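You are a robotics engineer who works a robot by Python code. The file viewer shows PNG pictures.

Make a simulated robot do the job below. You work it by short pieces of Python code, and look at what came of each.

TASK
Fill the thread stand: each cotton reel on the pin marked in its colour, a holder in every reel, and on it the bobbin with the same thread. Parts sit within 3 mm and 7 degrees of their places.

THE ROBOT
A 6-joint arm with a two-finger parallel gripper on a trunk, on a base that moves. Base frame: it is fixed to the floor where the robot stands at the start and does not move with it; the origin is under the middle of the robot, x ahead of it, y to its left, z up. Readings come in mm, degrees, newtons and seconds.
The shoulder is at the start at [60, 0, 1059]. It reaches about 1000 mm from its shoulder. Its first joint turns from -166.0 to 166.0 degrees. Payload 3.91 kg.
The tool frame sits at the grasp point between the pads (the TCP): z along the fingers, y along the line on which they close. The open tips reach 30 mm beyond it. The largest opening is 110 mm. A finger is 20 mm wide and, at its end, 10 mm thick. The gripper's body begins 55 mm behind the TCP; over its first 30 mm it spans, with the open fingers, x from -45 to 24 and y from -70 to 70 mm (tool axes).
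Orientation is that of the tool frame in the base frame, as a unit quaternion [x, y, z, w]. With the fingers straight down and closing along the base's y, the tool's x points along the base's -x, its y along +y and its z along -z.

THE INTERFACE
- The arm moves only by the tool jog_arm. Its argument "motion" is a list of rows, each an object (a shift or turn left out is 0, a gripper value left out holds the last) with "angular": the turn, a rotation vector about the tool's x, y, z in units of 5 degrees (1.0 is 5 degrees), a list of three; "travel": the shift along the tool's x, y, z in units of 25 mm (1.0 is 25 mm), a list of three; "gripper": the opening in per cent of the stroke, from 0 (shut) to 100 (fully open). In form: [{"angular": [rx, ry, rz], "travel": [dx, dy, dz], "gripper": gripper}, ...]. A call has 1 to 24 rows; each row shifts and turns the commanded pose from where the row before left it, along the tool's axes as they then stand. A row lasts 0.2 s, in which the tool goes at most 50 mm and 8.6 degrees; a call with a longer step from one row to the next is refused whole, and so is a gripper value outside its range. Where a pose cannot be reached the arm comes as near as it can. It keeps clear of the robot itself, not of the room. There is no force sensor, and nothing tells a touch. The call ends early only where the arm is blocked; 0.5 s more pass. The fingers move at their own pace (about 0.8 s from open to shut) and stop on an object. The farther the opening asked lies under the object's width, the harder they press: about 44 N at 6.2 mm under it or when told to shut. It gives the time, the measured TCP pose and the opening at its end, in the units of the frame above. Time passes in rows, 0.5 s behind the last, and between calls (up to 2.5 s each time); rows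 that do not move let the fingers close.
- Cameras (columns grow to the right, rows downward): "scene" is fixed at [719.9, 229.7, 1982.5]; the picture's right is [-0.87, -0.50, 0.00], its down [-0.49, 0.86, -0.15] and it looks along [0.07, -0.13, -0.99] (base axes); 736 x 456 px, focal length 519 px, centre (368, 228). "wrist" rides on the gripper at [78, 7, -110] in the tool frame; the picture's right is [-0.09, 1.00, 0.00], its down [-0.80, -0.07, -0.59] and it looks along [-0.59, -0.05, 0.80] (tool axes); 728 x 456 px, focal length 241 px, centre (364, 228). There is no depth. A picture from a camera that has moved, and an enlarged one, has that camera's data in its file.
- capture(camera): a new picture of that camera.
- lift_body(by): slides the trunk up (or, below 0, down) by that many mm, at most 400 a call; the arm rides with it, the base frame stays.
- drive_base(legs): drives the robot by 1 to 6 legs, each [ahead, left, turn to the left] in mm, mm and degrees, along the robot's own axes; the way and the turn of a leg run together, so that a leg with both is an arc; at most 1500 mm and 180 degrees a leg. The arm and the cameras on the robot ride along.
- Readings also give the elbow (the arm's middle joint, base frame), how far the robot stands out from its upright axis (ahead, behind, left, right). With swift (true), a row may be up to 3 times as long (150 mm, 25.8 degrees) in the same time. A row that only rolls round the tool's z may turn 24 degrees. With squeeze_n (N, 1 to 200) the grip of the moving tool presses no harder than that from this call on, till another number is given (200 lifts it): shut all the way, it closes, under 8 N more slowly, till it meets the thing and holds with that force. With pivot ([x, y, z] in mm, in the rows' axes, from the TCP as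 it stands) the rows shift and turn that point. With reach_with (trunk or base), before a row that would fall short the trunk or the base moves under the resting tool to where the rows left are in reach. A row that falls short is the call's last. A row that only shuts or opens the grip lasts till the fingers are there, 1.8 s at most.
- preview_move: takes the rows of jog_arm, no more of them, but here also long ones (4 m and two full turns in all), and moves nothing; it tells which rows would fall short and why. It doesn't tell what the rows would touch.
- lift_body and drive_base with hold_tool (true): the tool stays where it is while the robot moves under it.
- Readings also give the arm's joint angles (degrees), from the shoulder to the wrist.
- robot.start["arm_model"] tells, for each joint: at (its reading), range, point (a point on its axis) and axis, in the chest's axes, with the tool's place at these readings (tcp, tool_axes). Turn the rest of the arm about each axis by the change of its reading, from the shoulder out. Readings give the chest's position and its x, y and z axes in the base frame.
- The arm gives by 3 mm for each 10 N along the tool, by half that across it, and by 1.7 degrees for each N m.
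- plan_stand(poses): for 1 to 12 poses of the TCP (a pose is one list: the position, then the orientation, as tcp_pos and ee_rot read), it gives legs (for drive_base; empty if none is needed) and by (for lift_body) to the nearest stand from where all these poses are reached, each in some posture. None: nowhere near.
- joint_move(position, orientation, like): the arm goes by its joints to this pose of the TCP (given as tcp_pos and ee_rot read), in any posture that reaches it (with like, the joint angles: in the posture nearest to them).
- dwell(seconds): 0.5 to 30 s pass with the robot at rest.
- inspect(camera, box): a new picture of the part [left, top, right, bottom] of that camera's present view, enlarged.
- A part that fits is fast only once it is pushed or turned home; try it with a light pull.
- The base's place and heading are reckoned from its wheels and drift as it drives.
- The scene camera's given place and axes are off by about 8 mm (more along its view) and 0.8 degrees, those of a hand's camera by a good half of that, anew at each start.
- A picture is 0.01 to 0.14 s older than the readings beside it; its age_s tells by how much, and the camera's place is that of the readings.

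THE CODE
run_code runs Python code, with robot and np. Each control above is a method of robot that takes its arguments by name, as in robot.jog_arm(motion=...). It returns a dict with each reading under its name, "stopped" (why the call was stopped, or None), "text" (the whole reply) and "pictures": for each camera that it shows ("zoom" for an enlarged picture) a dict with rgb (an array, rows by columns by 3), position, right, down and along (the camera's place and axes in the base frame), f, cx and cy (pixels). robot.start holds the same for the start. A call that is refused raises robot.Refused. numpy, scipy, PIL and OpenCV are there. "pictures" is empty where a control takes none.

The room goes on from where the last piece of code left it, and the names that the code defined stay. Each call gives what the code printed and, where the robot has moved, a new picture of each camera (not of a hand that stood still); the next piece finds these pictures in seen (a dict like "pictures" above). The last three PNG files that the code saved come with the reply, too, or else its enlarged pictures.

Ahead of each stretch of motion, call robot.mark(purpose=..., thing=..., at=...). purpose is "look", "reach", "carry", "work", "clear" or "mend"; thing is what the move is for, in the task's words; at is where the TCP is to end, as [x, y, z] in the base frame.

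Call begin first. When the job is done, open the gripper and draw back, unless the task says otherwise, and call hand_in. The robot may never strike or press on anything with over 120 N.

Request:
begin()

```text
The code runs in /workdir/runs/start0.
time_s: 0.0
tcp_pos: [444.6, -231.3, 1141.0]
ee_rot: [0.0, 1.0, 0.0, 0.0]
width: 110.1
joint angles: [22.7, 20.6, 0.0, 82.7, 0.0, 76.7, -22.7]
elbow: [156.1, -39.2, 1477.9]
trunk travel left (down, up): [-474.0, 66.0]
robot x, y, heading: [-3.9, -0.9, -0.1]
stands out: [517.0, 280.0, 280.0, 302.0]
chest position: [-0.1, -1.5, 1059.0]
chest axes: [[1.0, 0.0, -0.0007], [0.0, 1.0, 0.0006], [0.0007, -0.0006, 1.0]]
at 0 s; pictures: scene, wrist
```

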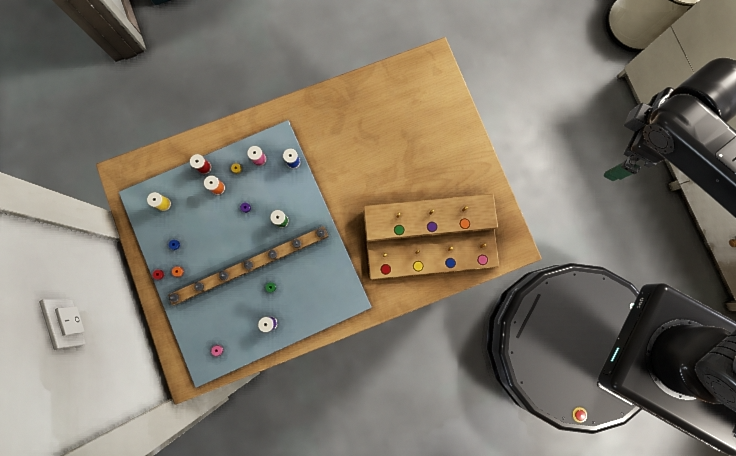

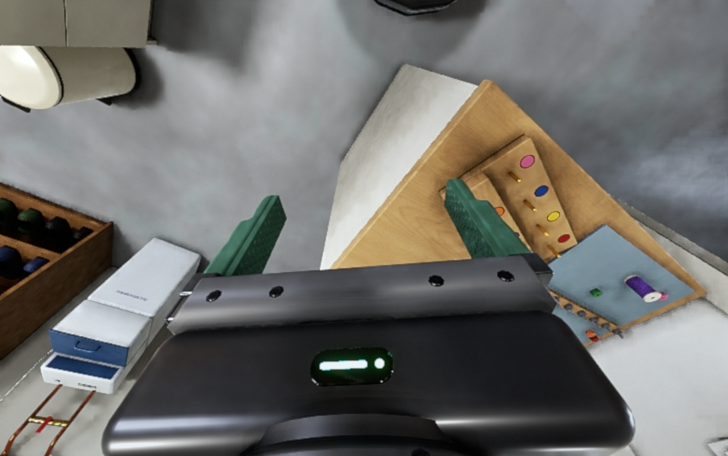

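```python
print(robot.start.keys())
for k,v in robot.start.items():
    if k!='pictures': print(k, v)
for k,p in robot.start['pictures'].items():
    print(k, {a:(b if a!='rgb' else b.shape) for a,b in p.items()})
z1=robot.inspect(camera='scene', box=[130,130,320,250])
z2=robot.inspect(camera='scene', box=[140,215,360,380])
z3=robot.inspect(camera='scene', box=[355,180,515,290])
print(z1['text'])
for z in (z1,z2,z3):
    print({a:(b if a!='rgb' else b.shape) for a,b in z['pictures']['zoom'].items()})
```

```text
dict_keys(['stopped', 'text', 'time_s', 'tcp_pos', 'ee_rot', 'width', 'joint angles', 'elbow', 'trunk travel left (down, up)', 'robot x, y, heading', 'stands out', 'chest position', 'chest axes', 'pictures', 'arm_model'])
stopped None
text time_s: 0.0
tcp_pos: [444.6, -231.3, 1141.0]
ee_rot: [0.0, 1.0, 0.0, 0.0]
width: 110.1
joint angles: [22.7, 20.6, 0.0, 82.7, 0.0, 76.7, -22.7]
elbow: [156.1, -39.2, 1477.9]
trunk travel left (down, up): [-474.0, 66.0]
robot x, y, heading: [-3.9, -0.9, -0.1]
stands out: [517.0, 280.0, 280.0, 302.0]
chest position: [-0.1, -1.5, 1059.0]
chest axes: [[1.0, 0.0, -0.0007], [0.0, 1.0, 0.0006], [0.0007, -0.0006, 1.0]]
time_s 0.0
tcp_pos [444.6, -231.3, 1141.0]
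ee_rot [0.0, 1.0, 0.0, 0.0]
width 110.1
joint angles [22.7, 20.6, 0.0, 82.7, 0.0, 76.7, -22.7]
elbow [156.1, -39.2, 1477.9]
trunk travel left (down, up) [-474.0, 66.0]
robot x, y, heading [-3.9, -0.9, -0.1]
stands out [517.0, 280.0, 280.0, 302.0]
chest position [-0.1, -1.5, 1059.0]
chest axes [[1.0, 0.0, -0.0007], [0.0, 1.0, 0.0006], [0.0007, -0.0006, 1.0]]
arm_model {'at': [22.72, 20.59, 0.0, 82.74, 0.0, 76.67, -22.73], 'range': [[-164.0, 164.0], [-84.0, 118.0], [0.0, 0.0], [2.0, 152.0], [-164.0, 164.0], [-115.0, 115.0], [-172.0, 172.0]], 'point': [[59.4, 0.5, -179.8], [59.3, 0.6, 0.2], [101.1, -16.8, 121.0], [155.3, -39.5, 420.4], [248.1, -78.4, 345.2], [442.7, -230.5, 289.0], [442.8, -230.5, 219.0]], 'axis': [[0.0007, -0.0006, -1.0], [0.3863, 0.9224, -0.0003], [0.0, 0.0, 0.0], [0.3863, 0.9224, -0.0003], [0.8977, -0.376, -0.2297], [0.3863, 0.9224, -0.0003], [0.0007, -0.0006, -1.0]], 'slides': [False, False, False, False, False, False, False], 'tcp': [442.9, -230.6, 84.0], 'tool_axes': [[-1.0, -0.0001, -0.0007], [-0.0001, 1.0, -0.0006], [0.0007, -0.0006, -1.0]]}
scene {'position': array([ 719.9,  229.7, 1982.5]), 'right': array([-0.8659, -0.5002,  0.    ]), 'down': array([-0.4949,  0.8566, -0.1459]), 'along': array([ 0.073 , -0.1263, -0.9893]), 'f': 518.7, 'cx': 368.0, 'cy': 228.0, 'age_s': 0.083, 'rgb': (456, 736, 3)}
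wrist {'position': array([ 366. , -225.6, 1251.6]), 'right': array([8.740e-02, 9.961e-01, 4.000e-04]), 'down': array([ 0.8023, -0.0706,  0.5927]), 'along': array([ 0.5905, -0.0515, -0.8054]), 'f': 241.1, 'cx': 364.0, 'cy': 228.0, 'age_s': 0.037, 'rgb': (456, 728, 3)}
3.80 times; it has an f, cx and cy of its own
{'position': array([ 719.9,  229.7, 1982.5]), 'right': array([-0.8659, -0.5002,  0.    ]), 'down': array([-0.4949,  0.8566, -0.1459]), 'along': array([ 0.073 , -0.1263, -0.9893]), 'f': 1971.0, 'cx': 911.4, 'cy': 372.4, 'age_s': 0.083, 'rgb': (456, 736, 3)}
{'position': array([ 719.9,  229.7, 1982.5]), 'right': array([-0.8659, -0.5002,  0.    ]), 'down': array([-0.4949,  0.8566, -0.1459]), 'along': array([ 0.073 , -0.1263, -0.9893]), 'f': 1433.5, 'cx': 694.1, 'cy': 35.9, 'age_s': 0.083, 'rgb': (456, 736, 3)}
{'position': array([ 719.9,  229.7, 1982.5]), 'right': array([-0.8659, -0.5002,  0.    ]), 'down': array([-0.4949,  0.8566, -0.1459]), 'along': array([ 0.073 , -0.1263, -0.9893]), 'f': 2150.2, 'cx': 90.3, 'cy': 199.0, 'age_s': 0.083, 'rgb': (456, 736, 3)}
at 0 s; pictures: 002_zoom.png, 003_zoom.png, 004_zoom.png
```

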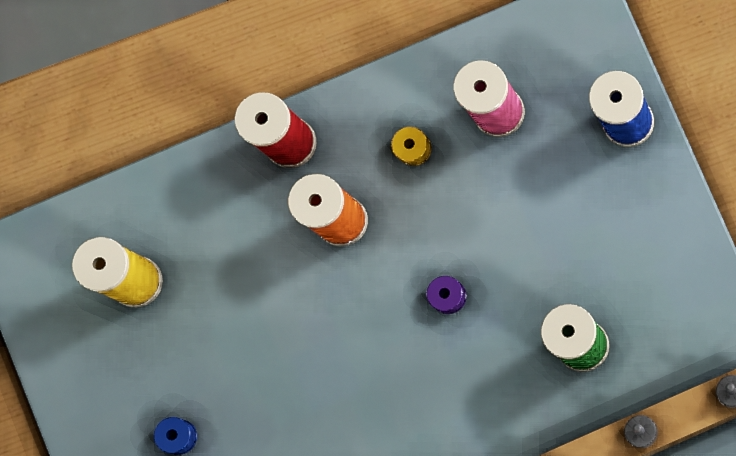

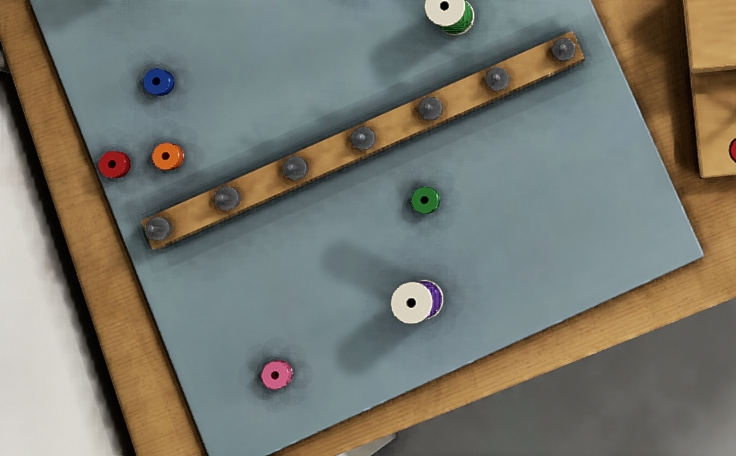

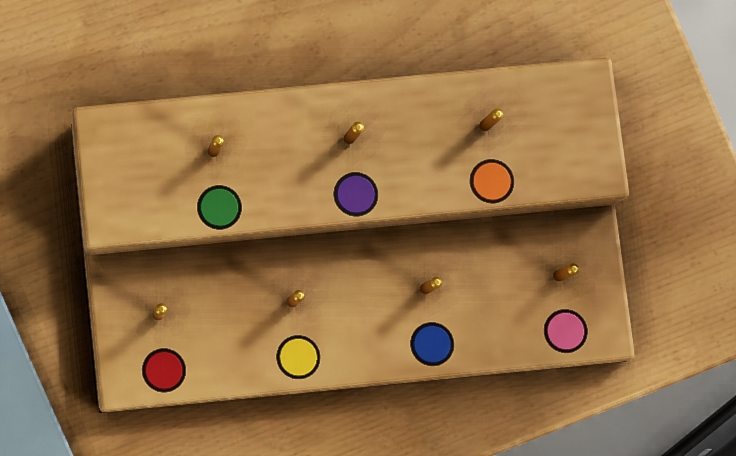

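```python
from PIL import Image
S0=robot.start['pictures']['scene']; W0=robot.start['pictures']['wrist']
zs=[z1['pictures']['zoom'],z2['pictures']['zoom'],z3['pictures']['zoom']]
w1=robot.inspect(camera='wrist', box=[440,110,620,270])['pictures']['zoom']
w2=robot.inspect(camera='wrist', box=[545,250,705,350])['pictures']['zoom']
z4=robot.inspect(camera='scene', box=[160,245,280,320])['pictures']['zoom']
```

```text
at 0 s; pictures: 005_zoom.png, 006_zoom.png, 007_zoom.png
```

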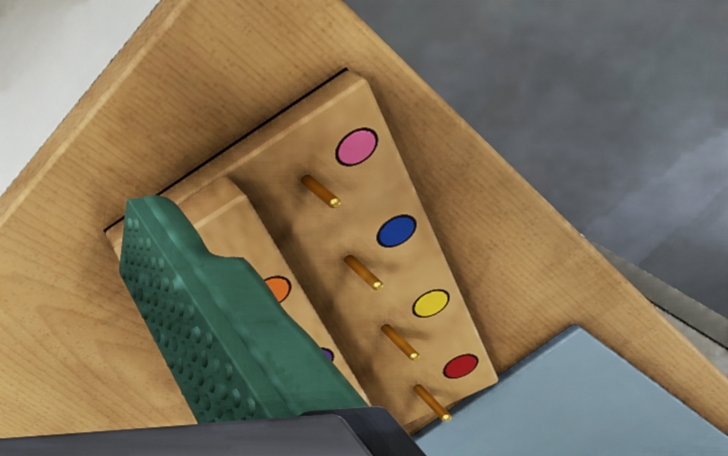

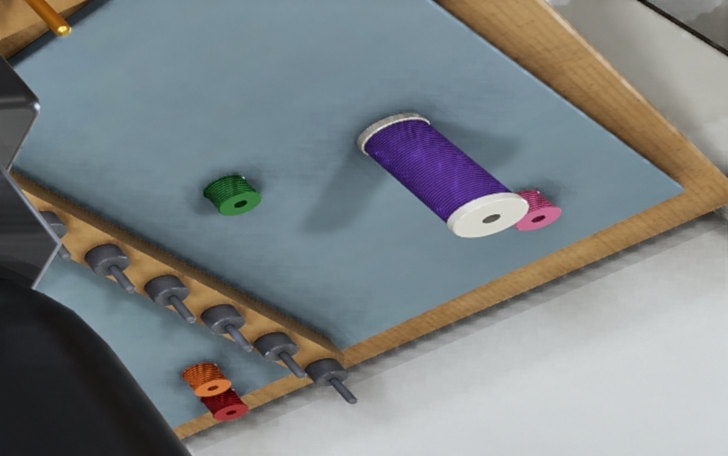

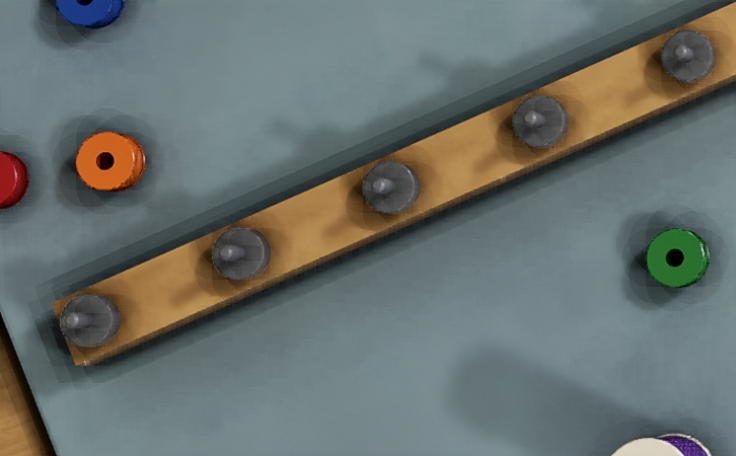

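```python
import cv2
from scipy.spatial.transform import Rotation as Rot
np.set_printoptions(precision=1, suppress=True, linewidth=150)
def ray(c,u,v):
    d=np.array(c['along'])+np.array(c['right'])*(u-c['cx'])/c['f']+np.array(c['down'])*(v-c['cy'])/c['f']
    return np.array(c['position'],float), d/np.linalg.norm(d)
def atz(c,u,v,z):
    o,d=ray(c,u,v); return o+d*(z-o[2])/d[2]
def proj(c,P):
    q=np.asarray(P,float)-np.array(c['position'])
    a=q@np.array(c['along'])
    return np.stack([c['cx']+c['f']*(q@np.array(c['right']))/a, c['cy']+c['f']*(q@np.array(c['down']))/a],-1)
def tri(*obs):
    A=np.zeros((3,3));b=np.zeros(3);rs=[]
    for c,u,v in obs:
        o,d=ray(c,u,v);M=np.eye(3)-np.outer(d,d);A+=M;b+=M@o;rs.append((o,M))
    P=np.linalg.solve(A,b)
    return P,np.array([np.linalg.norm(M@(P-o)) for o,M in rs])
Z1,Z2,Z3=zs
for n,a,b in [('pink',(565.5,330.5),(356.5,146.5)),('blue',(432,344),(396.5,231)),('yel',(298,356.5),(431,303)),('red',(163.5,370),(461,366)),
   ('pinktip',(573,269),(335,203)),('bluetip',(436,283),(378,284)),('yeltip',(299,295),(414,355)),('redtip',(161,309),(447,417)),('orange',(492,181),(274,290))]:
    print(n,*tri((Z3,*a),(w1,*b)))
for n,a,b in [('greenbob',(424.5,200),(240,203.5)),('purple reel',(411,302.5),(491,218)),('pinkbob',(275,375.5),(541,218)),('orangebob',(165.5,156),(212,388)),('redbob',(112,164),(230,412)),('matcorner',(703,256),(None,None))]:
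    if b[0]: print(n,*tri((Z2,*a),(w2,*b)))
print('matcorner',*tri((Z2,703,256),(w1,577,324)))
print('matcorner2',*tri((S0,196,386),(w2,683,187)))
print('holder tip',*tri((z4,72,320),(w2,353,401)))
print('holder tip',*tri((z4,226,253),(w2,301,375)))
print('holder tip',*tri((z4,378,186),(w2,248,349)))
print('table corner',*tri((S0,541,259),(W0,487,80)))
print('table corner',*tri((S0,175,403),(W0,706,294)))
```

```text
pink [545.6  27.7 861.8] [9. 9.]
blue [603.3  69.1 863.5] [8.6 8.6]
yel [660.7 110.1 864.8] [8.7 8.7]
red [718.1 151.3 865.9] [8.5 8.5]
pinktip [563.    4.3 895. ] [8.2 8.2]
bluetip [620.2  45.7 895.7] [8.2 8.2]
yeltip [677.6  86.2 897.1] [8.2 8.2]
redtip [734.9 127.6 898.9] [8. 8.]
orange [620.8 -14.8 892.9] [8.1 8.1]
greenbob [912.7 308.2 865.7] [8.2 8.2]
purple reel [873.4 374.2 910.1] [8.7 8.7]
pinkbob [940.1 478.4 866.6] [9.5 9.5]
orangebob [1105.2  379.9  866.6] [7.7 7.7]
redbob [1137.7  406.   866.4] [7.9 7.9]
matcorner [702.9 237.5 846.8] [9.4 9.4]
matcorner2 [939.8 564.6 852.6] [11.1 11.1]
holder tip [1074.8  427.6  894.7] [8.2 8.2]
holder tip [1042.1  381.9  894.3] [7.8 7.8]
holder tip [1009.3  336.3  894.9] [7.5 7.5]
table corner [426.4 -47.1 822.9] [9.4 9.4]
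table corner [962.6 616.5 845.9] [8.7 8.7]
at 0 s; pictures: none, as the robot has not moved
```

```python
zt=842
tc=[atz(S0,*p,zt) for p in [(541,259),(446,38),(97,163),(175,403)]]
print(np.array(tc))
u=(tc[3]-tc[0])[:2];print(np.linalg.norm(u),np.linalg.norm(tc[1]-tc[0]));u/=np.linalg.norm(u);nb=np.array([u[1],-u[0]])
print('ang',np.degrees(np.arctan2(u[1],u[0])))
def ab(P): q=np.asarray(P)[:2]-tc[0][:2]; return np.array([q@u,q@nb])
reel_px={'red':(Z1,261,118.5),'orange':(Z1,315,200),'yellow':(Z1,99,263.5),'pink':(Z1,480,86),'blue':(Z1,615.5,96.5),'green':(Z1,568,331),'purple':(Z2,411,302.5)}
bob_px={'yellow':(Z1,409,144),'purple':(Z1,444,293),'blue':(Z1,171.5,435),'red':(Z2,112,164),'orange':(Z2,165.5,156),'green':(Z2,424.5,200),'pink':(Z2,275,375.5)}
pin_px={'pink':(573,269),'blue':(436,283),'yellow':(299,295),'red':(161,309),'green':(218,141),'purple':(358,127),'orange':(497,114)}
hold_px=[(563,46),(496,76),(428,106),(359,137),(291,167),(223,198),(153,229)]
R0={k:atz(*v,908) for k,v in reel_px.items()}; B0={k:atz(*v,862) for k,v in bob_px.items()}
P0={k:atz(Z3,*v,897 if k in('pink','blue','yellow','red') else 927) for k,v in pin_px.items()}
H0=[atz(Z2,*v,895) for v in hold_px]
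for n,D in (('reel',R0),('bob',B0),('pin',P0),('hold',dict(enumerate(H0)))):
    for k,P in D.items(): print(n,k,P,ab(P))
for p in [(260,372),(240,385),(575,348),(487,340)]:
    P=atz(S0,*p,0);print(p,P,ab(P))
print('robot',ab([0,0]))
for p,z in [((405,64),0),((340,163),0)]:
    P=atz(W0,*p,z);print(p,P,ab(P))
za=robot.inspect(camera='scene', box=[0,150,400,456])
zb=robot.inspect(camera='wrist', box=[300,0,728,300])
```

```text
[[ 439.5  -46.8  842. ]
 [ 871.1 -398.3  842. ]
 [1409.8  262.2  842. ]
 [ 970.5  612.8  842. ]]
846.7566718414298 556.629564580652
ang 51.160531822610636
reel red [1187.7  150.4  908. ] [622.8 459.1]
reel orange [1136.1  174.8  908. ] [609.5 403.7]
reel yellow [1220.6  265.3  908. ] [733.  412.7]
reel pink [1091.1   72.9  908. ] [501.8 432.5]
reel blue [1021.9   39.9  908. ] [432.8 399.2]
reel green [975.1 167.4 908. ] [502.8 282.9]
reel purple [880.5 369.  908. ] [600.5  82.8]
bob yellow [1124.4  116.7  862. ] [556.9 431. ]
bob purple [1059.8  181.6  862. ] [566.9 339.9]
bob blue [1150.9  329.7  862. ] [739.4 318.1]
bob red [1145.1  401.1  862. ] [791.4 268.7]
bob orange [1112.4  375.   862. ] [750.6 259.6]
bob green [919.5 303.  862. ] [573.5 154.5]
bob pink [948.5 473.6 862. ] [724.6  70.1]
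pin pink [569.8  -0.4 897. ] [117.8  72.4]
pin blue [626.6  40.7 897. ] [185.4  90.9]
pin yellow [683.8  80.8 897. ] [252.6 110.3]
pin red [740.8 122.  897. ] [320.4 128.9]
pin green [757.3  37.8 927. ] [265.2 194.5]
pin purple [700.4  -3.2 927. ] [197.5 175.9]
pin orange [643.5 -43.7 927. ] [130.3 157. ]
hold 0 [883.2 147.9 895. ] [429.9 223.5]
hold 1 [915.7 193.3 895. ] [485.7 220.3]
hold 2 [948.6 238.9 895. ] [541.8 217.4]
hold 3 [981.6 285.2 895. ] [598.6 214. ]
hold 4 [1014.1  330.2  895. ] [654.  211.1]
hold 5 [1046.   375.6  895. ] [709.4 207.5]
hold 6 [1079.   421.4  895. ] [765.8 204.5]
(260, 372) [943.  644.9   0. ] [854.5 -41.6]
(240, 385) [982.5 721.6   0. ] [939.  -58.9]
(575, 348) [-30.1 -17.8   0. ] [-272.  -383.9]
(487, 340) [268.3 120.8   0. ] [  23.2 -238.4]
robot [-239.2 -371.7]
(405, 64) [427.8 -53.8   0. ] [-12.8  -4.8]
(340, 163) [ 839.9 -396.3    0. ] [-21.1 531.1]
at 0 s; pictures: 008_zoom.png, 009_zoom.png
```

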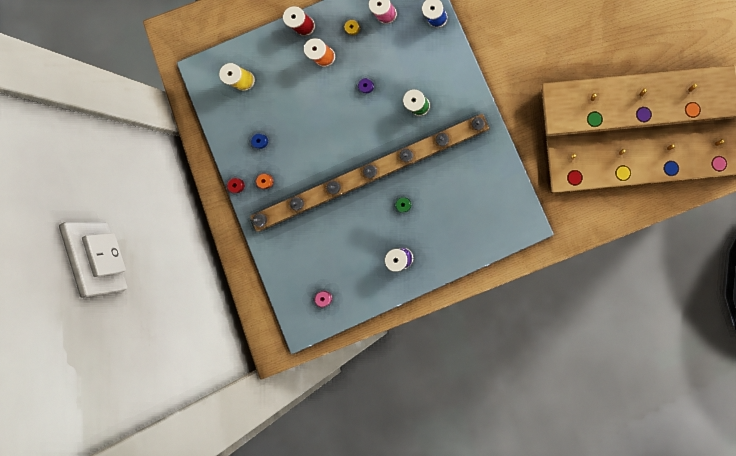

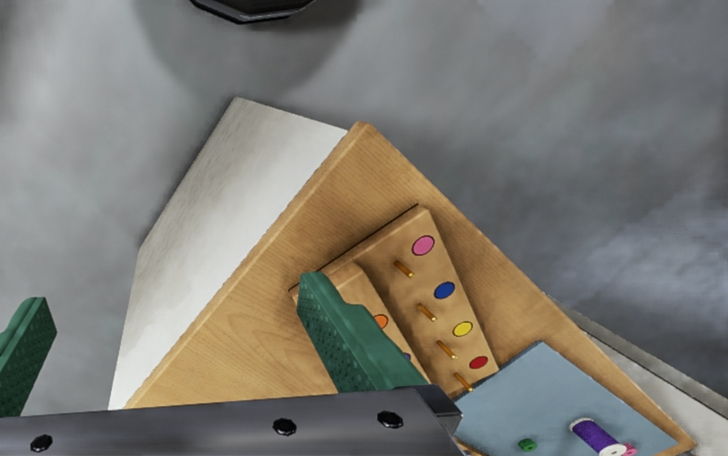

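```python
za=robot.inspect(camera='scene', box=[0,160,200,360])['pictures']['zoom']
zb=robot.inspect(camera='scene', box=[80,330,290,456])['pictures']['zoom']
zc=robot.inspect(camera='wrist', box=[540,180,728,456])['pictures']['zoom']
```

```text
at 0 s; pictures: 010_zoom.png, 011_zoom.png, 012_zoom.png
```

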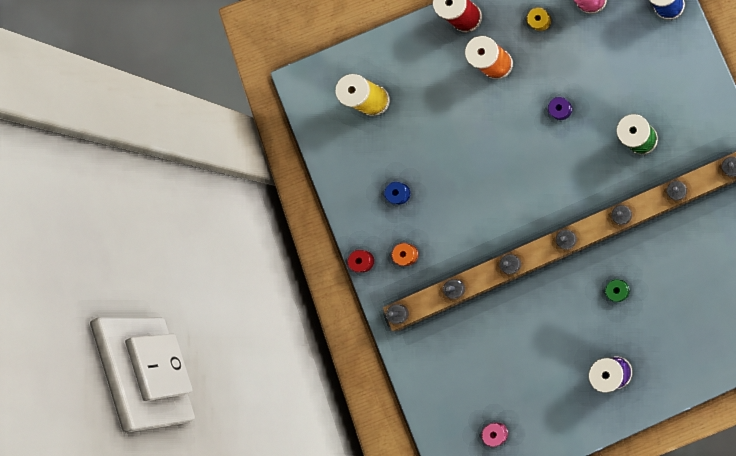

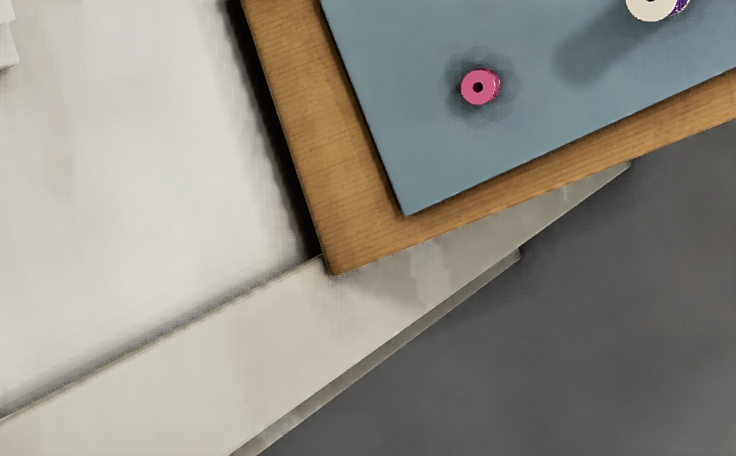

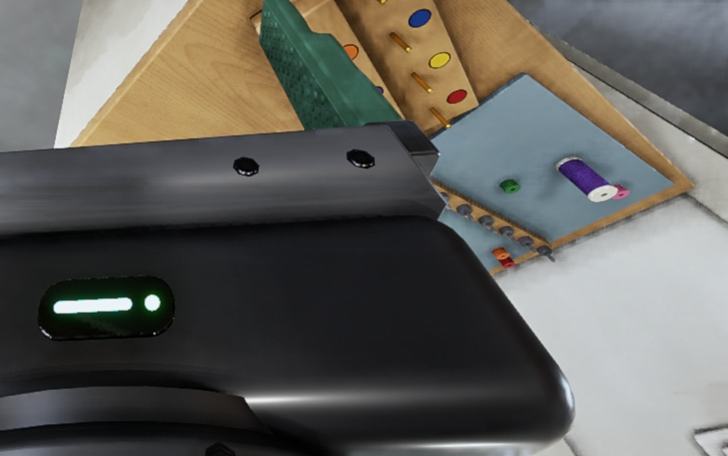

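```python
zd=robot.inspect(camera='scene', box=[580,50,736,220])['pictures']['zoom']
ze=robot.inspect(camera='scene', box=[470,240,736,456])['pictures']['zoom']
zf=robot.inspect(camera='wrist', box=[160,150,570,400])['pictures']['zoom']
```

```text
at 0 s; pictures: 013_zoom.png, 014_zoom.png, 015_zoom.png
```

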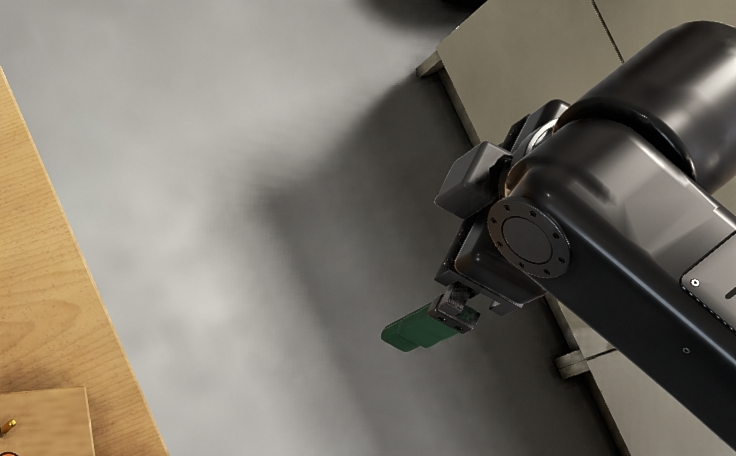

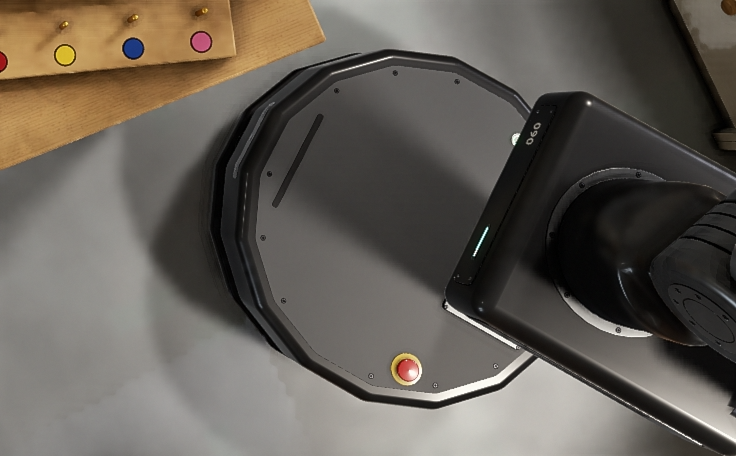

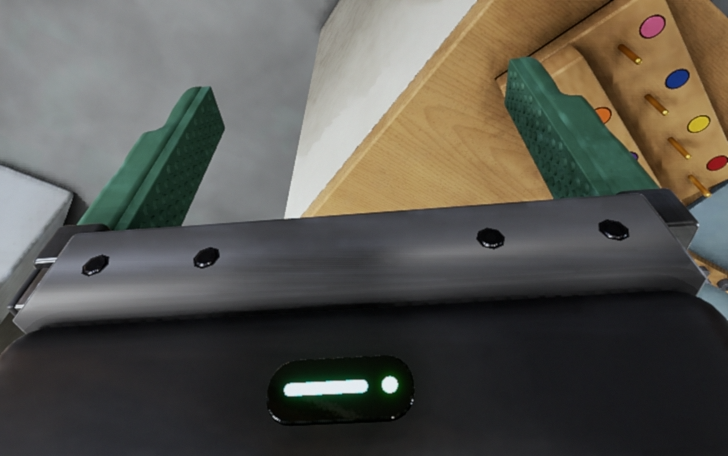

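```python
def onplane(c,px,p0,n):
    o,d=ray(c,*px); return o+d*((np.array(p0)-o)@n)/(d@n)
U=np.array([u[0],u[1],0]);NB=np.array([nb[0],nb[1],0])
for a in (860,875):
  p0=tc[0]+U*a
  for px in [(91,320),(163,318),(122,432),(192,424),(128,340),(190,392),(0,30),(252,118),(0,115),(270,183)]:
    P=onplane(za,px,p0,U);print(a,px,ab(P),round(P[2]))
for px in [(630,163),(520,258),(517,247)]:
    print(px,ab(atz(zb,*px,0)))
wc=np.array([444.6,-231.3,1346]);ax=np.array([0.3863,0.9224,0])
for s in range(60,130,10): print(s,proj(zd,wc+ax*s))
def tool_pt(p,pos=[444.6,-231.3,1141.0],q=[0,1,0,0]): return np.array(pos)+Rot.from_quat(q).apply(p)
im=zd['rgb'].copy()
for p in [(0,55,30),(10,55,30),(-10,55,30),(-45,70,-55),(-45,-70,-55),(24,70,-55),(-45,0,-85),(-60,0,-85),(-75,0,-85),(-45,0,-115),(-60,0,-115),(-75,0,-115),(78,7,-110)]:
    x,y=proj(zd,tool_pt(p));cv2.circle(im,(int(x),int(y)),2,(255,0,0),-1);print(p,round(x),round(y))
Image.fromarray(cv2.resize(im[60:400,330:650],None,fx=2.2,fy=2.2,interpolation=cv2.INTER_CUBIC)).save('a.png')
```

```text
860 (91, 320) [860.  233.1] 1176
860 (163, 318) [860.  235.4] 1089
860 (122, 432) [860. 154.] 1178
860 (192, 424) [860.  152.5] 1093
860 (128, 340) [860.  218.4] 1141
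860 (190, 392) [860.  176.8] 1083
860 (0, 30) [860.  446.7] 1183
860 (252, 118) [860. 449.] 826
860 (0, 115) [860.  377.4] 1210
860 (270, 183) [860.  378.5] 832
875 (91, 320) [875.  239.1] 1150
875 (163, 318) [875.  241.5] 1061
875 (122, 432) [875.  157.5] 1152
875 (192, 424) [875. 156.] 1064
875 (128, 340) [875. 224.] 1114
875 (190, 392) [875. 181.] 1054
875 (0, 30) [875.  459.5] 1158
875 (252, 118) [875. 462.] 789
875 (0, 115) [875. 388.] 1185
875 (270, 183) [875.  389.2] 795
(630, 163) [855.9 -42.6]
(520, 258) [995.9 -92.4]
(517, 247) [995.2 -80.7]
60 [633.5 204.8]
70 [617.9 217.1]
80 [602.3 229.3]
90 [586.7 241.6]
100 [571.  253.9]
110 [555.3 266.3]
120 [539.5 278.7]
(0, 55, 30) 436 346
(10, 55, 30) 450 354
(-10, 55, 30) 422 338
(-45, 70, -55) 427 295
(-45, -70, -55) 530 98
(24, 70, -55) 534 353
(-45, 0, -85) 506 177
(-60, 0, -85) 482 164
(-75, 0, -85) 459 152
(-45, 0, -115) 536 157
(-60, 0, -115) 511 144
(-75, 0, -115) 486 131
(78, 7, -110) 731 280
at 0 s; pictures: a.png
```

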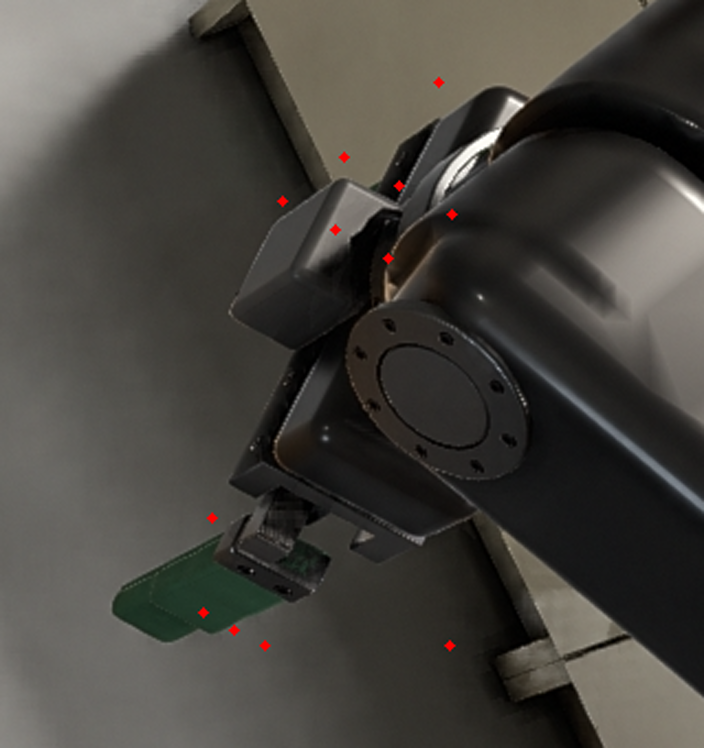

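```python
from scipy.optimize import least_squares
def adj(c,x):
    R=Rot.from_rotvec(np.radians(x[3:6])); d=dict(c)
    d['position']=np.array(c['position'])+x[:3]
    for k in('right','down','along'): d[k]=R.apply(c[k])
    return d
pairs=[(Z3,(565.5,330.5),w1,(356.5,146.5),0),(Z3,(432,344),w1,(396.5,231),0),(Z3,(298,356.5),w1,(431,303),0),(Z3,(163.5,370),w1,(461,366),0),
(Z3,(573,269),w1,(335,203),1),(Z3,(436,283),w1,(378,284),1),(Z3,(299,295),w1,(414,355),1),(Z3,(161,309),w1,(447,417),1),
(Z2,(424.5,200),w2,(240,203.5),2),(Z2,(275,375.5),w2,(541,218),2),(Z2,(165.5,156),w2,(212,388),2),(Z2,(112,164),w2,(230,412),2),
(Z2,(411,302.5),w2,(491,218),3),(z4,(72,320),w2,(353,401),4),(z4,(226,253),w2,(301,375),4),(z4,(378,186),w2,(248,349),4),(Z2,(703,256),w1,(577,324),5)]
def res(x):
    r=list(x[:3]/np.array([6,6,10]))+list(x[3:6]/0.6)+list(x[6:9]/3)+list(x[9:12]/0.35)
    for a,pa,b,pb,g in pairs:
        r+=list((atz(adj(a,x[:6]),*pa,x[12+g])-atz(adj(b,x[6:12]),*pb,x[12+g]))[:2]/1.0)
    r+=list((proj(adj(zd,x[:6]),tool_pt((0,60,30)))-np.array([392,340]))/4)
    return r
s=least_squares(res,np.r_[np.zeros(12),862,897,866,910,895,846]);xs=s.x;print(xs,s.cost)
cS=lambda c:adj(c,xs[:6])
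zt=xs[17]-3
tc=[atz(cS(S0),*p,zt) for p in [(541,259),(446,38),(97,163),(175,403)]];print(np.array(tc))
u=(tc[3]-tc[0])[:2];u/=np.linalg.norm(u);nb=np.array([u[1],-u[0]]);U=np.r_[u,0];NB=np.r_[nb,0]
print('robot',ab([0,0]),'floor corner',ab(atz(adj(W0,xs[6:12]),405,64,0)),'top',ab(atz(adj(W0,xs[6:12]),487,80,zt)))
R0={k:atz(cS(v[0]),*v[1:],xs[15]) for k,v in reel_px.items()}; B0={k:atz(cS(v[0]),*v[1:],xs[14]) for k,v in bob_px.items()}
P0={k:atz(cS(Z3),*v,xs[13]+(0 if k in('pink','blue','yellow','red') else 30)) for k,v in pin_px.items()}
H0=[atz(cS(Z2),*v,xs[16]) for v in hold_px]
AM=robot.start['arm_model']
JI=[0,1,3,4,5,6]
def fk(q,links=False):
    R=np.eye(3);t=np.zeros(3);L=[]
    for j in JI:
        p=np.array(AM['point'][j]);a=np.array(AM['axis'][j]);a=a/np.linalg.norm(a)
        Rj=Rot.from_rotvec(a*np.radians(q[j]-AM['at'][j])).as_matrix()
        t=t+R@(p-Rj@p);R=R@Rj;L.append((R.copy(),t.copy()))
    P=R@np.array(AM['tcp'])+t;Rt=R@np.array(AM['tool_axes']).T
    return (P,Rt,L) if links else (P,Rt)
def ik(P,Rt,chest,q0=None):
    q0=np.array(AM['at'] if q0 is None else q0,float)
    def f(x):
        q=q0.copy();q[JI]=x;p,r=fk(q)
        return np.r_[p+chest-P,200*Rot.from_matrix(r@Rt.T).as_rotvec()]
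    s=least_squares(f,q0[JI]);q=q0.copy();q[JI]=s.x;return q,np.sqrt(2*s.cost)
def ori(camdir,tilt=0):
    # camdir: base azimuth (deg) of the tool's +x (the camera's side); tilt leans the wrist toward the camera's side
    c=np.array([np.cos(np.radians(camdir)),np.sin(np.radians(camdir)),0]);t=np.radians(tilt)
    z=np.array([0,0,-1.])*np.cos(t)-c*np.sin(t);x=c*np.cos(t)+np.array([0,0,-1.])*np.sin(t)
    return np.stack([x,np.cross(z,x),z],1)
for a0,b0 in[(450,-335),(500,-335)]:
    base=tc[0][:2]+u*a0+nb*b0;print('base',base);ch=np.r_[base,1059]
    for n,P,o in[('red',R0['red'],ori(125.7)),('yellow',R0['yellow'],ori(231,20)),('purple',R0['purple'],ori(125.7)),('pinkpin',P0['pink']+[0,0,80],ori(125.7)),('redbob',B0['red']+[0,0,15],ori(231,20)),('pinkbob',B0['pink']+[0,0,15],ori(231,20))]:
        q,e=ik(P,o,ch);print(n,P,q,round(e,2))
```

```text
[ -7.9  -0.4   4.5  -0.1   0.9  -0.1  -1.4   0.4   0.5   0.2  -0.1  -0.1 880.7 912.3 878.3 920.9 905.7 861.1] 5.384563574234289
[[ 416.   -47.2  858.1]
 [ 844.  -393.9  858.1]
 [1372.   258.5  858.1]
 [ 942.6  604.8  858.1]]
robot [-224.6 -353.4] floor corner [ 5.9 11.5] top [-7.9  3.4]
base [438.2 513.3]
red [1157.2  148.8  920.9] [24.  74.5  0.  23.1  0.  82.5 30.3] 0.0
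yellow [1189.5  262.   920.9] [ 20.4  68.1   0.   35.2  20.   71.3 -77. ] 0.0
purple [855.2 365.2 920.9] [ 12.9  34.6   0.  108.    0.   37.5  41.4] 0.0
pinkpin [546.6  -0.8 992.3] [ 77.3  38.8   0.   82.3  -0.   59.  -23. ] 0.0
redbob [1113.9  395.6  893.3] [ 11.   56.2   0.   65.8  23.   50.7 -75.6] 0.0
pinkbob [921.1 467.6 893.3] [  6.9  39.6   0.  102.5  33.7  31.6 -85.9] 0.0
base [469.6 552.2]
red [1157.2  148.8  920.9] [27.7 73.1  0.  26.1  0.  80.9 26.6] 0.0
yellow [1189.5  262.   920.9] [ 24.3  66.6   0.   38.3  20.5  71.1 -81.3] 0.0
purple [855.2 365.2 920.9] [ 19.9  33.7   0.  109.8   0.   36.6  34.3] 0.0
pinkpin [546.6  -0.8 992.3] [ 81.4  42.7   0.   75.1  -0.   62.3 -27.1] 0.0
redbob [1113.9  395.6  893.3] [ 15.5  54.5   0.   69.3  24.   50.5 -81. ] 0.0
pinkbob [921.1 467.6 893.3] [ 13.7  38.4   0.  105.2  35.1  32.6 -93.9] 0.0
at 0 s; pictures: none, as the robot has not moved
```

```python
base=tc[0][:2]+u*490+nb*(-335);print(base)
robot.mark(purpose='reach',thing='cotton reels',at=[float(444.6+base[0]+4),float(-231.3+base[1]+1),1141.0])
r=robot.drive_base(legs=[[float(base[0]+4),float(base[1]+1),0]])
print(r['text'])
```

```text
[463.3 544.4]
time_s: 4.0
tcp_pos: [912.4, 322.9, 1142.1]
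ee_rot: [-0.006, 1.0, 0.001, -0.001]
width: 110.1
joint angles: [22.7, 20.6, 0.0, 82.7, 0.0, 76.8, -22.7]
elbow: [622.9, 511.8, 1476.4]
trunk travel left (down, up): [-474.0, 66.0]
robot x, y, heading: [463.0, 552.0, 0.7]
stands out: [517.0, 280.0, 280.0, 302.0]
chest position: [464.7, 550.1, 1058.7]
chest axes: [[1.0, 0.0099, -0.0005], [-0.0099, 1.0, 0.0008], [0.0005, -0.0008, 1.0]]
at 4 s; pictures: scene, wrist
```

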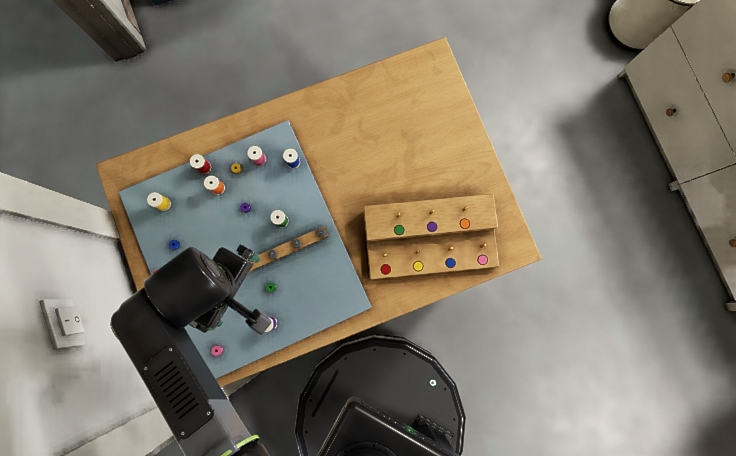

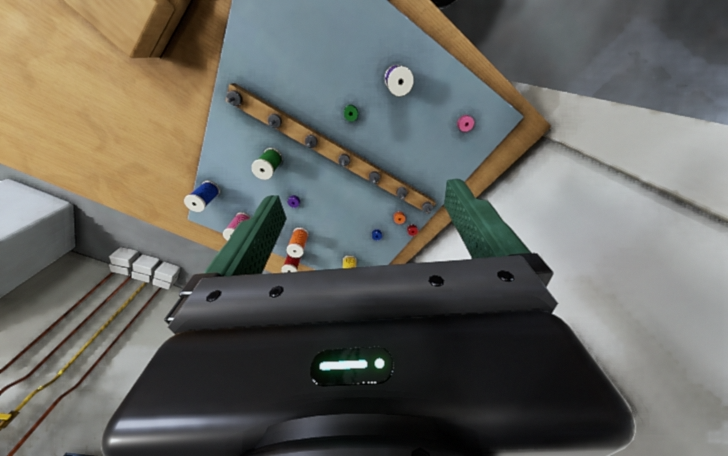

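```python
import pickle,time
last=r
V={}
def snap(name,rows=3,show=False):
    big=np.zeros((456*rows,728*4,3),np.uint8);c=None
    for j in range(rows):
        for i in range(4):
            z=robot.inspect(camera='wrist',box=[182*i,114*j,182*(i+1),114*(j+1)])['pictures']['zoom']
            big[456*j:456*(j+1),728*i:728*(i+1)]=z['rgb']
            if c is None: c=dict(z)
            else:
                assert abs(z['cx']+728*i-c['cx'])<0.2 and abs(z['cy']+456*j-c['cy'])<0.2,(z['cx'],z['cy'],c['cx'],c['cy'])
                if np.abs(z['position']-c['position']).max()>0.01: print('moved',z['position']-c['position'])
    c['rgb']=big;c['tcp']=np.array(last['tcp_pos']);c['q']=np.array(last['ee_rot']);c['width']=last['width'];c['joints']=np.array(last['joint angles'])
    V[name]=c
    return c
t0=time.time();c=snap('v0');print(time.time()-t0)
np.set_printoptions(precision=4)
print({k:v for k,v in c.items() if k!='rgb'})
for cc,tp,q in((W0,robot.start['tcp_pos'],robot.start['ee_rot']),(c,c['tcp'],c['q'])):
    Rt=Rot.from_quat(q);print(Rt.inv().apply(cc['position']-np.array(tp)),Rt.inv().apply([cc['right'],cc['down'],cc['along']]))
np.set_printoptions(precision=1)
Image.fromarray(c['rgb'][100:1150,680:2250]).save('a.png')
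```

```text
6.127993583679199
{'position': array([ 833.9,  329.8, 1252.6]), 'right': array([0.0788, 0.9969, 0.0011]), 'down': array([ 0.8021, -0.064 ,  0.5938]), 'along': array([ 0.592 , -0.0459, -0.8047]), 'f': 964.6, 'cx': 1456.0, 'cy': 912.0, 'age_s': 0.04, 'tcp': array([ 912.4,  322.9, 1142.1]), 'q': array([-0.006,  1.   ,  0.001, -0.001]), 'width': 110.1, 'joints': array([ 22.7,  20.6,   0. ,  82.7,   0. ,  76.8, -22.7])}
[  78.6    5.7 -110.6] [[-0.0874  0.9961 -0.0004]
 [-0.8023 -0.0706 -0.5927]
 [-0.5905 -0.0515  0.8054]]
[  78.631     8.0636 -110.3279] [[-0.0908  0.9959  0.0007]
 [-0.8001 -0.0724 -0.5955]
 [-0.593  -0.0546  0.8034]]
at 4 s; pictures: a.png
```

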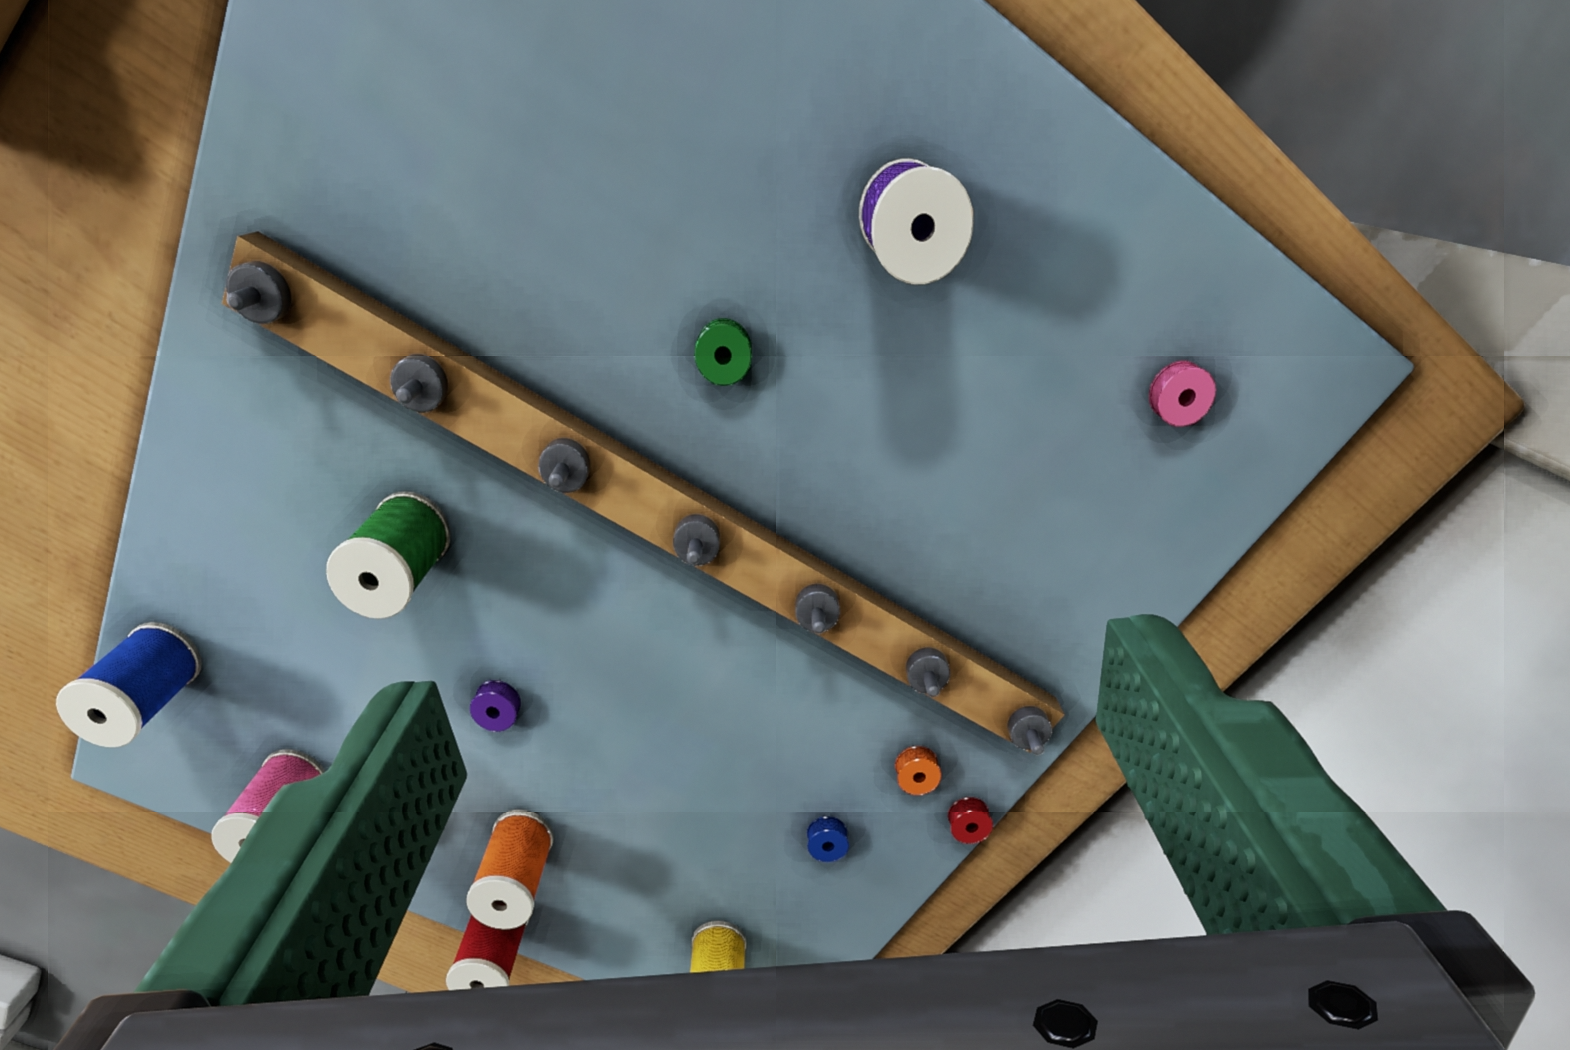

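```python
from scipy.ndimage import map_coordinates, gaussian_filter1d
def samp(c,P):
    uv=proj(c,P.reshape(-1,3))-0.5
    im=c['rgb']
    mx=uv[:,0].astype(np.float32).reshape(P.shape[:-1]);my=uv[:,1].astype(np.float32).reshape(P.shape[:-1])
    return cv2.remap(im,mx,my,cv2.INTER_CUBIC).astype(float)
def circ(c,P,r,w=2.0,arc=(0,360),it=3,fixr=False,sign=0,n=90):
    P=np.array(P,float);th=np.radians(np.linspace(arc[0],arc[1],n,endpoint=False));D=np.stack([np.cos(th),np.sin(th),0*th],1)
    for k in range(it):
        rr=r+np.linspace(-w,w,81)
        I=samp(c,P+D[:,None,:]*rr[None,:,None])
        sg=max(1.0,0.7*np.linalg.norm(P-c['position'])/c['f']/(rr[1]-rr[0]))
        G=gaussian_filter1d(I,sg,axis=1,order=1,mode='nearest')
        g=np.linalg.norm(G,axis=2) if sign==0 else sign*G.sum(2)
        j=g.argmax(1);E=P+D*rr[j][:,None];ok=(j>0)&(j<80)
        f=lambda x:np.hypot(E[ok,0]-x[0],E[ok,1]-x[1])-(r if fixr else x[2])
        s=least_squares(f,[P[0],P[1],r],loss='cauchy',f_scale=0.12)
        P[:2]=s.x[:2];r=r if fixr else s.x[2];w=max(w*0.6,min(w,0.7))
    return P,r,np.median(np.abs(s.fun))
def ortho(c,P,half=25,px=0.1):
    g=np.arange(-half,half,px);X,Y=np.meshgrid(g,-g)
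    return samp(c,np.stack([X+P[0],Y+P[1],0*X+P[2]],-1)).astype(np.uint8)
v0=V['v0']
px0={'r_purple':(923,227),'r_green':(368,580),'r_blue':(97,716),'r_orange':(499,905),'b_green':(723,354),'b_pink':(1186,397),'b_purple':(492,712),'b_orange':(919,777),'b_red':(971,827),'b_blue':(828,846)}
OB={}  # (view,name)->pixel
for k,p in px0.items():
    z=920 if k[0]=='r' else 875
    P=atz(v0,p[0]+680.5,p[1]+100.5,z)
    Ph,rh,eh=circ(v0,P,3.4,1.5)
    Po,ro,eo=circ(v0,P,17 if k[0]=='r' else 10.3,2.0 if k[0]=='r' else 1.0)
    print(k,Ph,round(rh,2),round(eh,2),'|',Po,round(ro,2),round(eo,2))
    OB['v0',k]=proj(v0,Po if k[0]=='r' else Ph)
SC={}
def back(z,uv): return np.array([(uv[0]-z['cx'])/z['f']*518.7+368,(uv[1]-z['cy'])/z['f']*518.7+228])
for k,v in reel_px.items():
    P=atz(v[0],v[1]+.5,v[2]+.5,915);Po,ro,eo=circ(v[0],P,15,2.5);print(k,Po,round(ro,2),round(eo,2));SC['r_'+k]=back(v[0],proj(v[0],Po))
for k,v in bob_px.items():
    P=atz(v[0],v[1]+.5,v[2]+.5,870);Po,ro,eo=circ(v[0],P,3.2,1.5);print(k,Po,round(ro,2),round(eo,2));SC['b_'+k]=back(v[0],proj(v[0],Po))
def res(x):
    r=list((x[:3]-xs[:3])/np.array([12,12,8]))+list((x[3:6]-xs[3:6])/0.7)
    cs=adj(S0,x[:6])
    for k in px0:
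        z=x[6] if k[0]=='r' else x[7]
        r+=list((atz(cs,*SC[k],z)-atz(v0,*OB['v0',k],z))[:2]/0.4)
    return r
s=least_squares(res,np.r_[xs[:6],920,875]);x1=s.x;print(x1,s.cost)
```

```text
r_purple [867.6 371.2 920. ] 3.51 0.02 | [867.4 370.9 920. ] 14.96 0.05
r_green [962.7 171.2 920. ] 3.48 0.04 | [961.8 172.1 920. ] 15.63 0.2
r_blue [1009.7   44.4  920. ] 3.46 0.05 | [1008.7   46.2  920. ] 16.23 0.25
r_orange [1122.   179.4  920. ] 3.39 0.04 | [1120.4  180.3  920. ] 16.21 0.22
b_green [906.3 305.3 875. ] 3.08 0.02 | [906.1 305.2 875. ] 10.13 0.13
b_pink [934.1 474.7 875. ] 3.05 0.02 | [933.9 474.5 875. ] 10.22 0.07
b_purple [1045.9  185.1  875. ] 3.02 0.03 | [1045.6  185.2  875. ] 10.29 0.09
b_orange [1096.9  377.6  875. ] 2.98 0.02 | [1096.6  377.6  875. ] 10.32 0.1
b_red [1129.   403.7  875. ] 3.03 0.03 | [1128.6  403.6  875. ] 10.21 0.11
b_blue [1135.2  332.5  875. ] 3.0 0.02 | [1134.7  332.4  875. ] 10.22 0.1
red [1183.6  150.8  915. ] 15.48 0.21
orange [1132.6  175.2  915. ] 15.35 0.18
yellow [1216.2  265.   915. ] 15.39 0.17
pink [1088.   74.  915.] 15.18 0.13
blue [1019.1   41.3  915. ] 15.28 0.12
green [972.8 167.8 915. ] 15.11 0.1
purple [878.8 367.9 915. ] 15.11 0.11
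yellow [1121.4  117.3  870. ] 3.05 0.03
purple [1057.   181.9  870. ] 3.09 0.03
blue [1147.7  328.8  870. ] 3.14 0.04
red [1142.  400.  870.] 3.11 0.04
orange [1109.5  374.   870. ] 3.05 0.04
green [918.1 302.5 870. ] 3.11 0.05
pink [947.  471.7 870. ] 3.02 0.03
[  1.4   6.9   5.5  -0.2   0.6   0.3 919.  877.2] 0.945023807480423
at 4 s; pictures: none, as the robot has not moved
```

```python
Rw=Rot.from_quat([0,1,0,0]).as_matrix()
a5=np.radians(5.0);pit=np.arctan2(0.5927,0.8054)
Rz5=Rot.from_euler('z',a5).as_matrix()
MR=Rz5@np.stack([[0,1,0],[-np.cos(pit),0,-np.sin(pit)],[-np.sin(pit),0,np.cos(pit)]],1) # columns: right, down, along in tool axes
MT=np.array([78.2,6.8,-110.2])
print(np.round(MR.T,4).tolist())
def toolpose(c):
    Rc=np.stack([c['right'],c['down'],c['along']],1);Rt=Rot.from_matrix(Rc@MR.T).as_matrix()
    return np.array(c['position'])-Rt@MT,Rt
XM=np.zeros(6)  # true mount minus nominal, in tool axes
def toolcam(c,x=None):
    x=XM if x is None else x
    d=dict(c);M=Rot.from_rotvec(np.radians(x[3:6])).as_matrix()@MR
    d['position']=MT+x[:3];d['right'],d['down'],d['along']=M.T;return d
def cal(c,x=None,dp=None):
    p,Rt=toolpose(c);d=toolcam(c,x)
    if dp is not None: p=p+dp[:3];Rt=Rot.from_rotvec(np.radians(dp[3:6])).as_matrix()@Rt
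    d['position']=p+Rt@d['position']
    for k in('right','down','along'): d[k]=Rt@d[k]
    return d
for cc in (W0,v0):
    p,Rt=toolpose(cc);print(p,np.round(Rot.from_matrix(Rt@Rw.T).as_rotvec(degrees=True),2).tolist())
im=v0['rgb'].copy();tcam=toolcam(v0)
for sy in(-1,1):
    pts=proj(tcam,[(10,55*sy,-20),(10,55*sy,30),(-10,55*sy,30),(-10,55*sy,-20)])
    cv2.polylines(im,[np.int32(pts*16)],False,(255,0,0),1,cv2.LINE_AA,4)
    pts=proj(tcam,[(10,55*sy,30),(10,65*sy,30)]);cv2.polylines(im,[np.int32(pts*16)],False,(255,0,0),1,cv2.LINE_AA,4)
Image.fromarray(cv2.resize(np.hstack([im[690:1130,780:1200],im[690:1130,1740:2160]]),None,fx=1.8,fy=1.8,interpolation=cv2.INTER_CUBIC)).save('a.png')
```

```text
[[-0.0872, 0.9962, 0.0], [-0.8024, -0.0702, -0.5927], [-0.5905, -0.0517, 0.8054]]
[ 444.2 -232.4 1141.4] [0.02, -0.0, -0.01]
[ 912.3  323.8 1142.5] [0.06, -0.08, 0.48]
at 4 s; pictures: a.png
```

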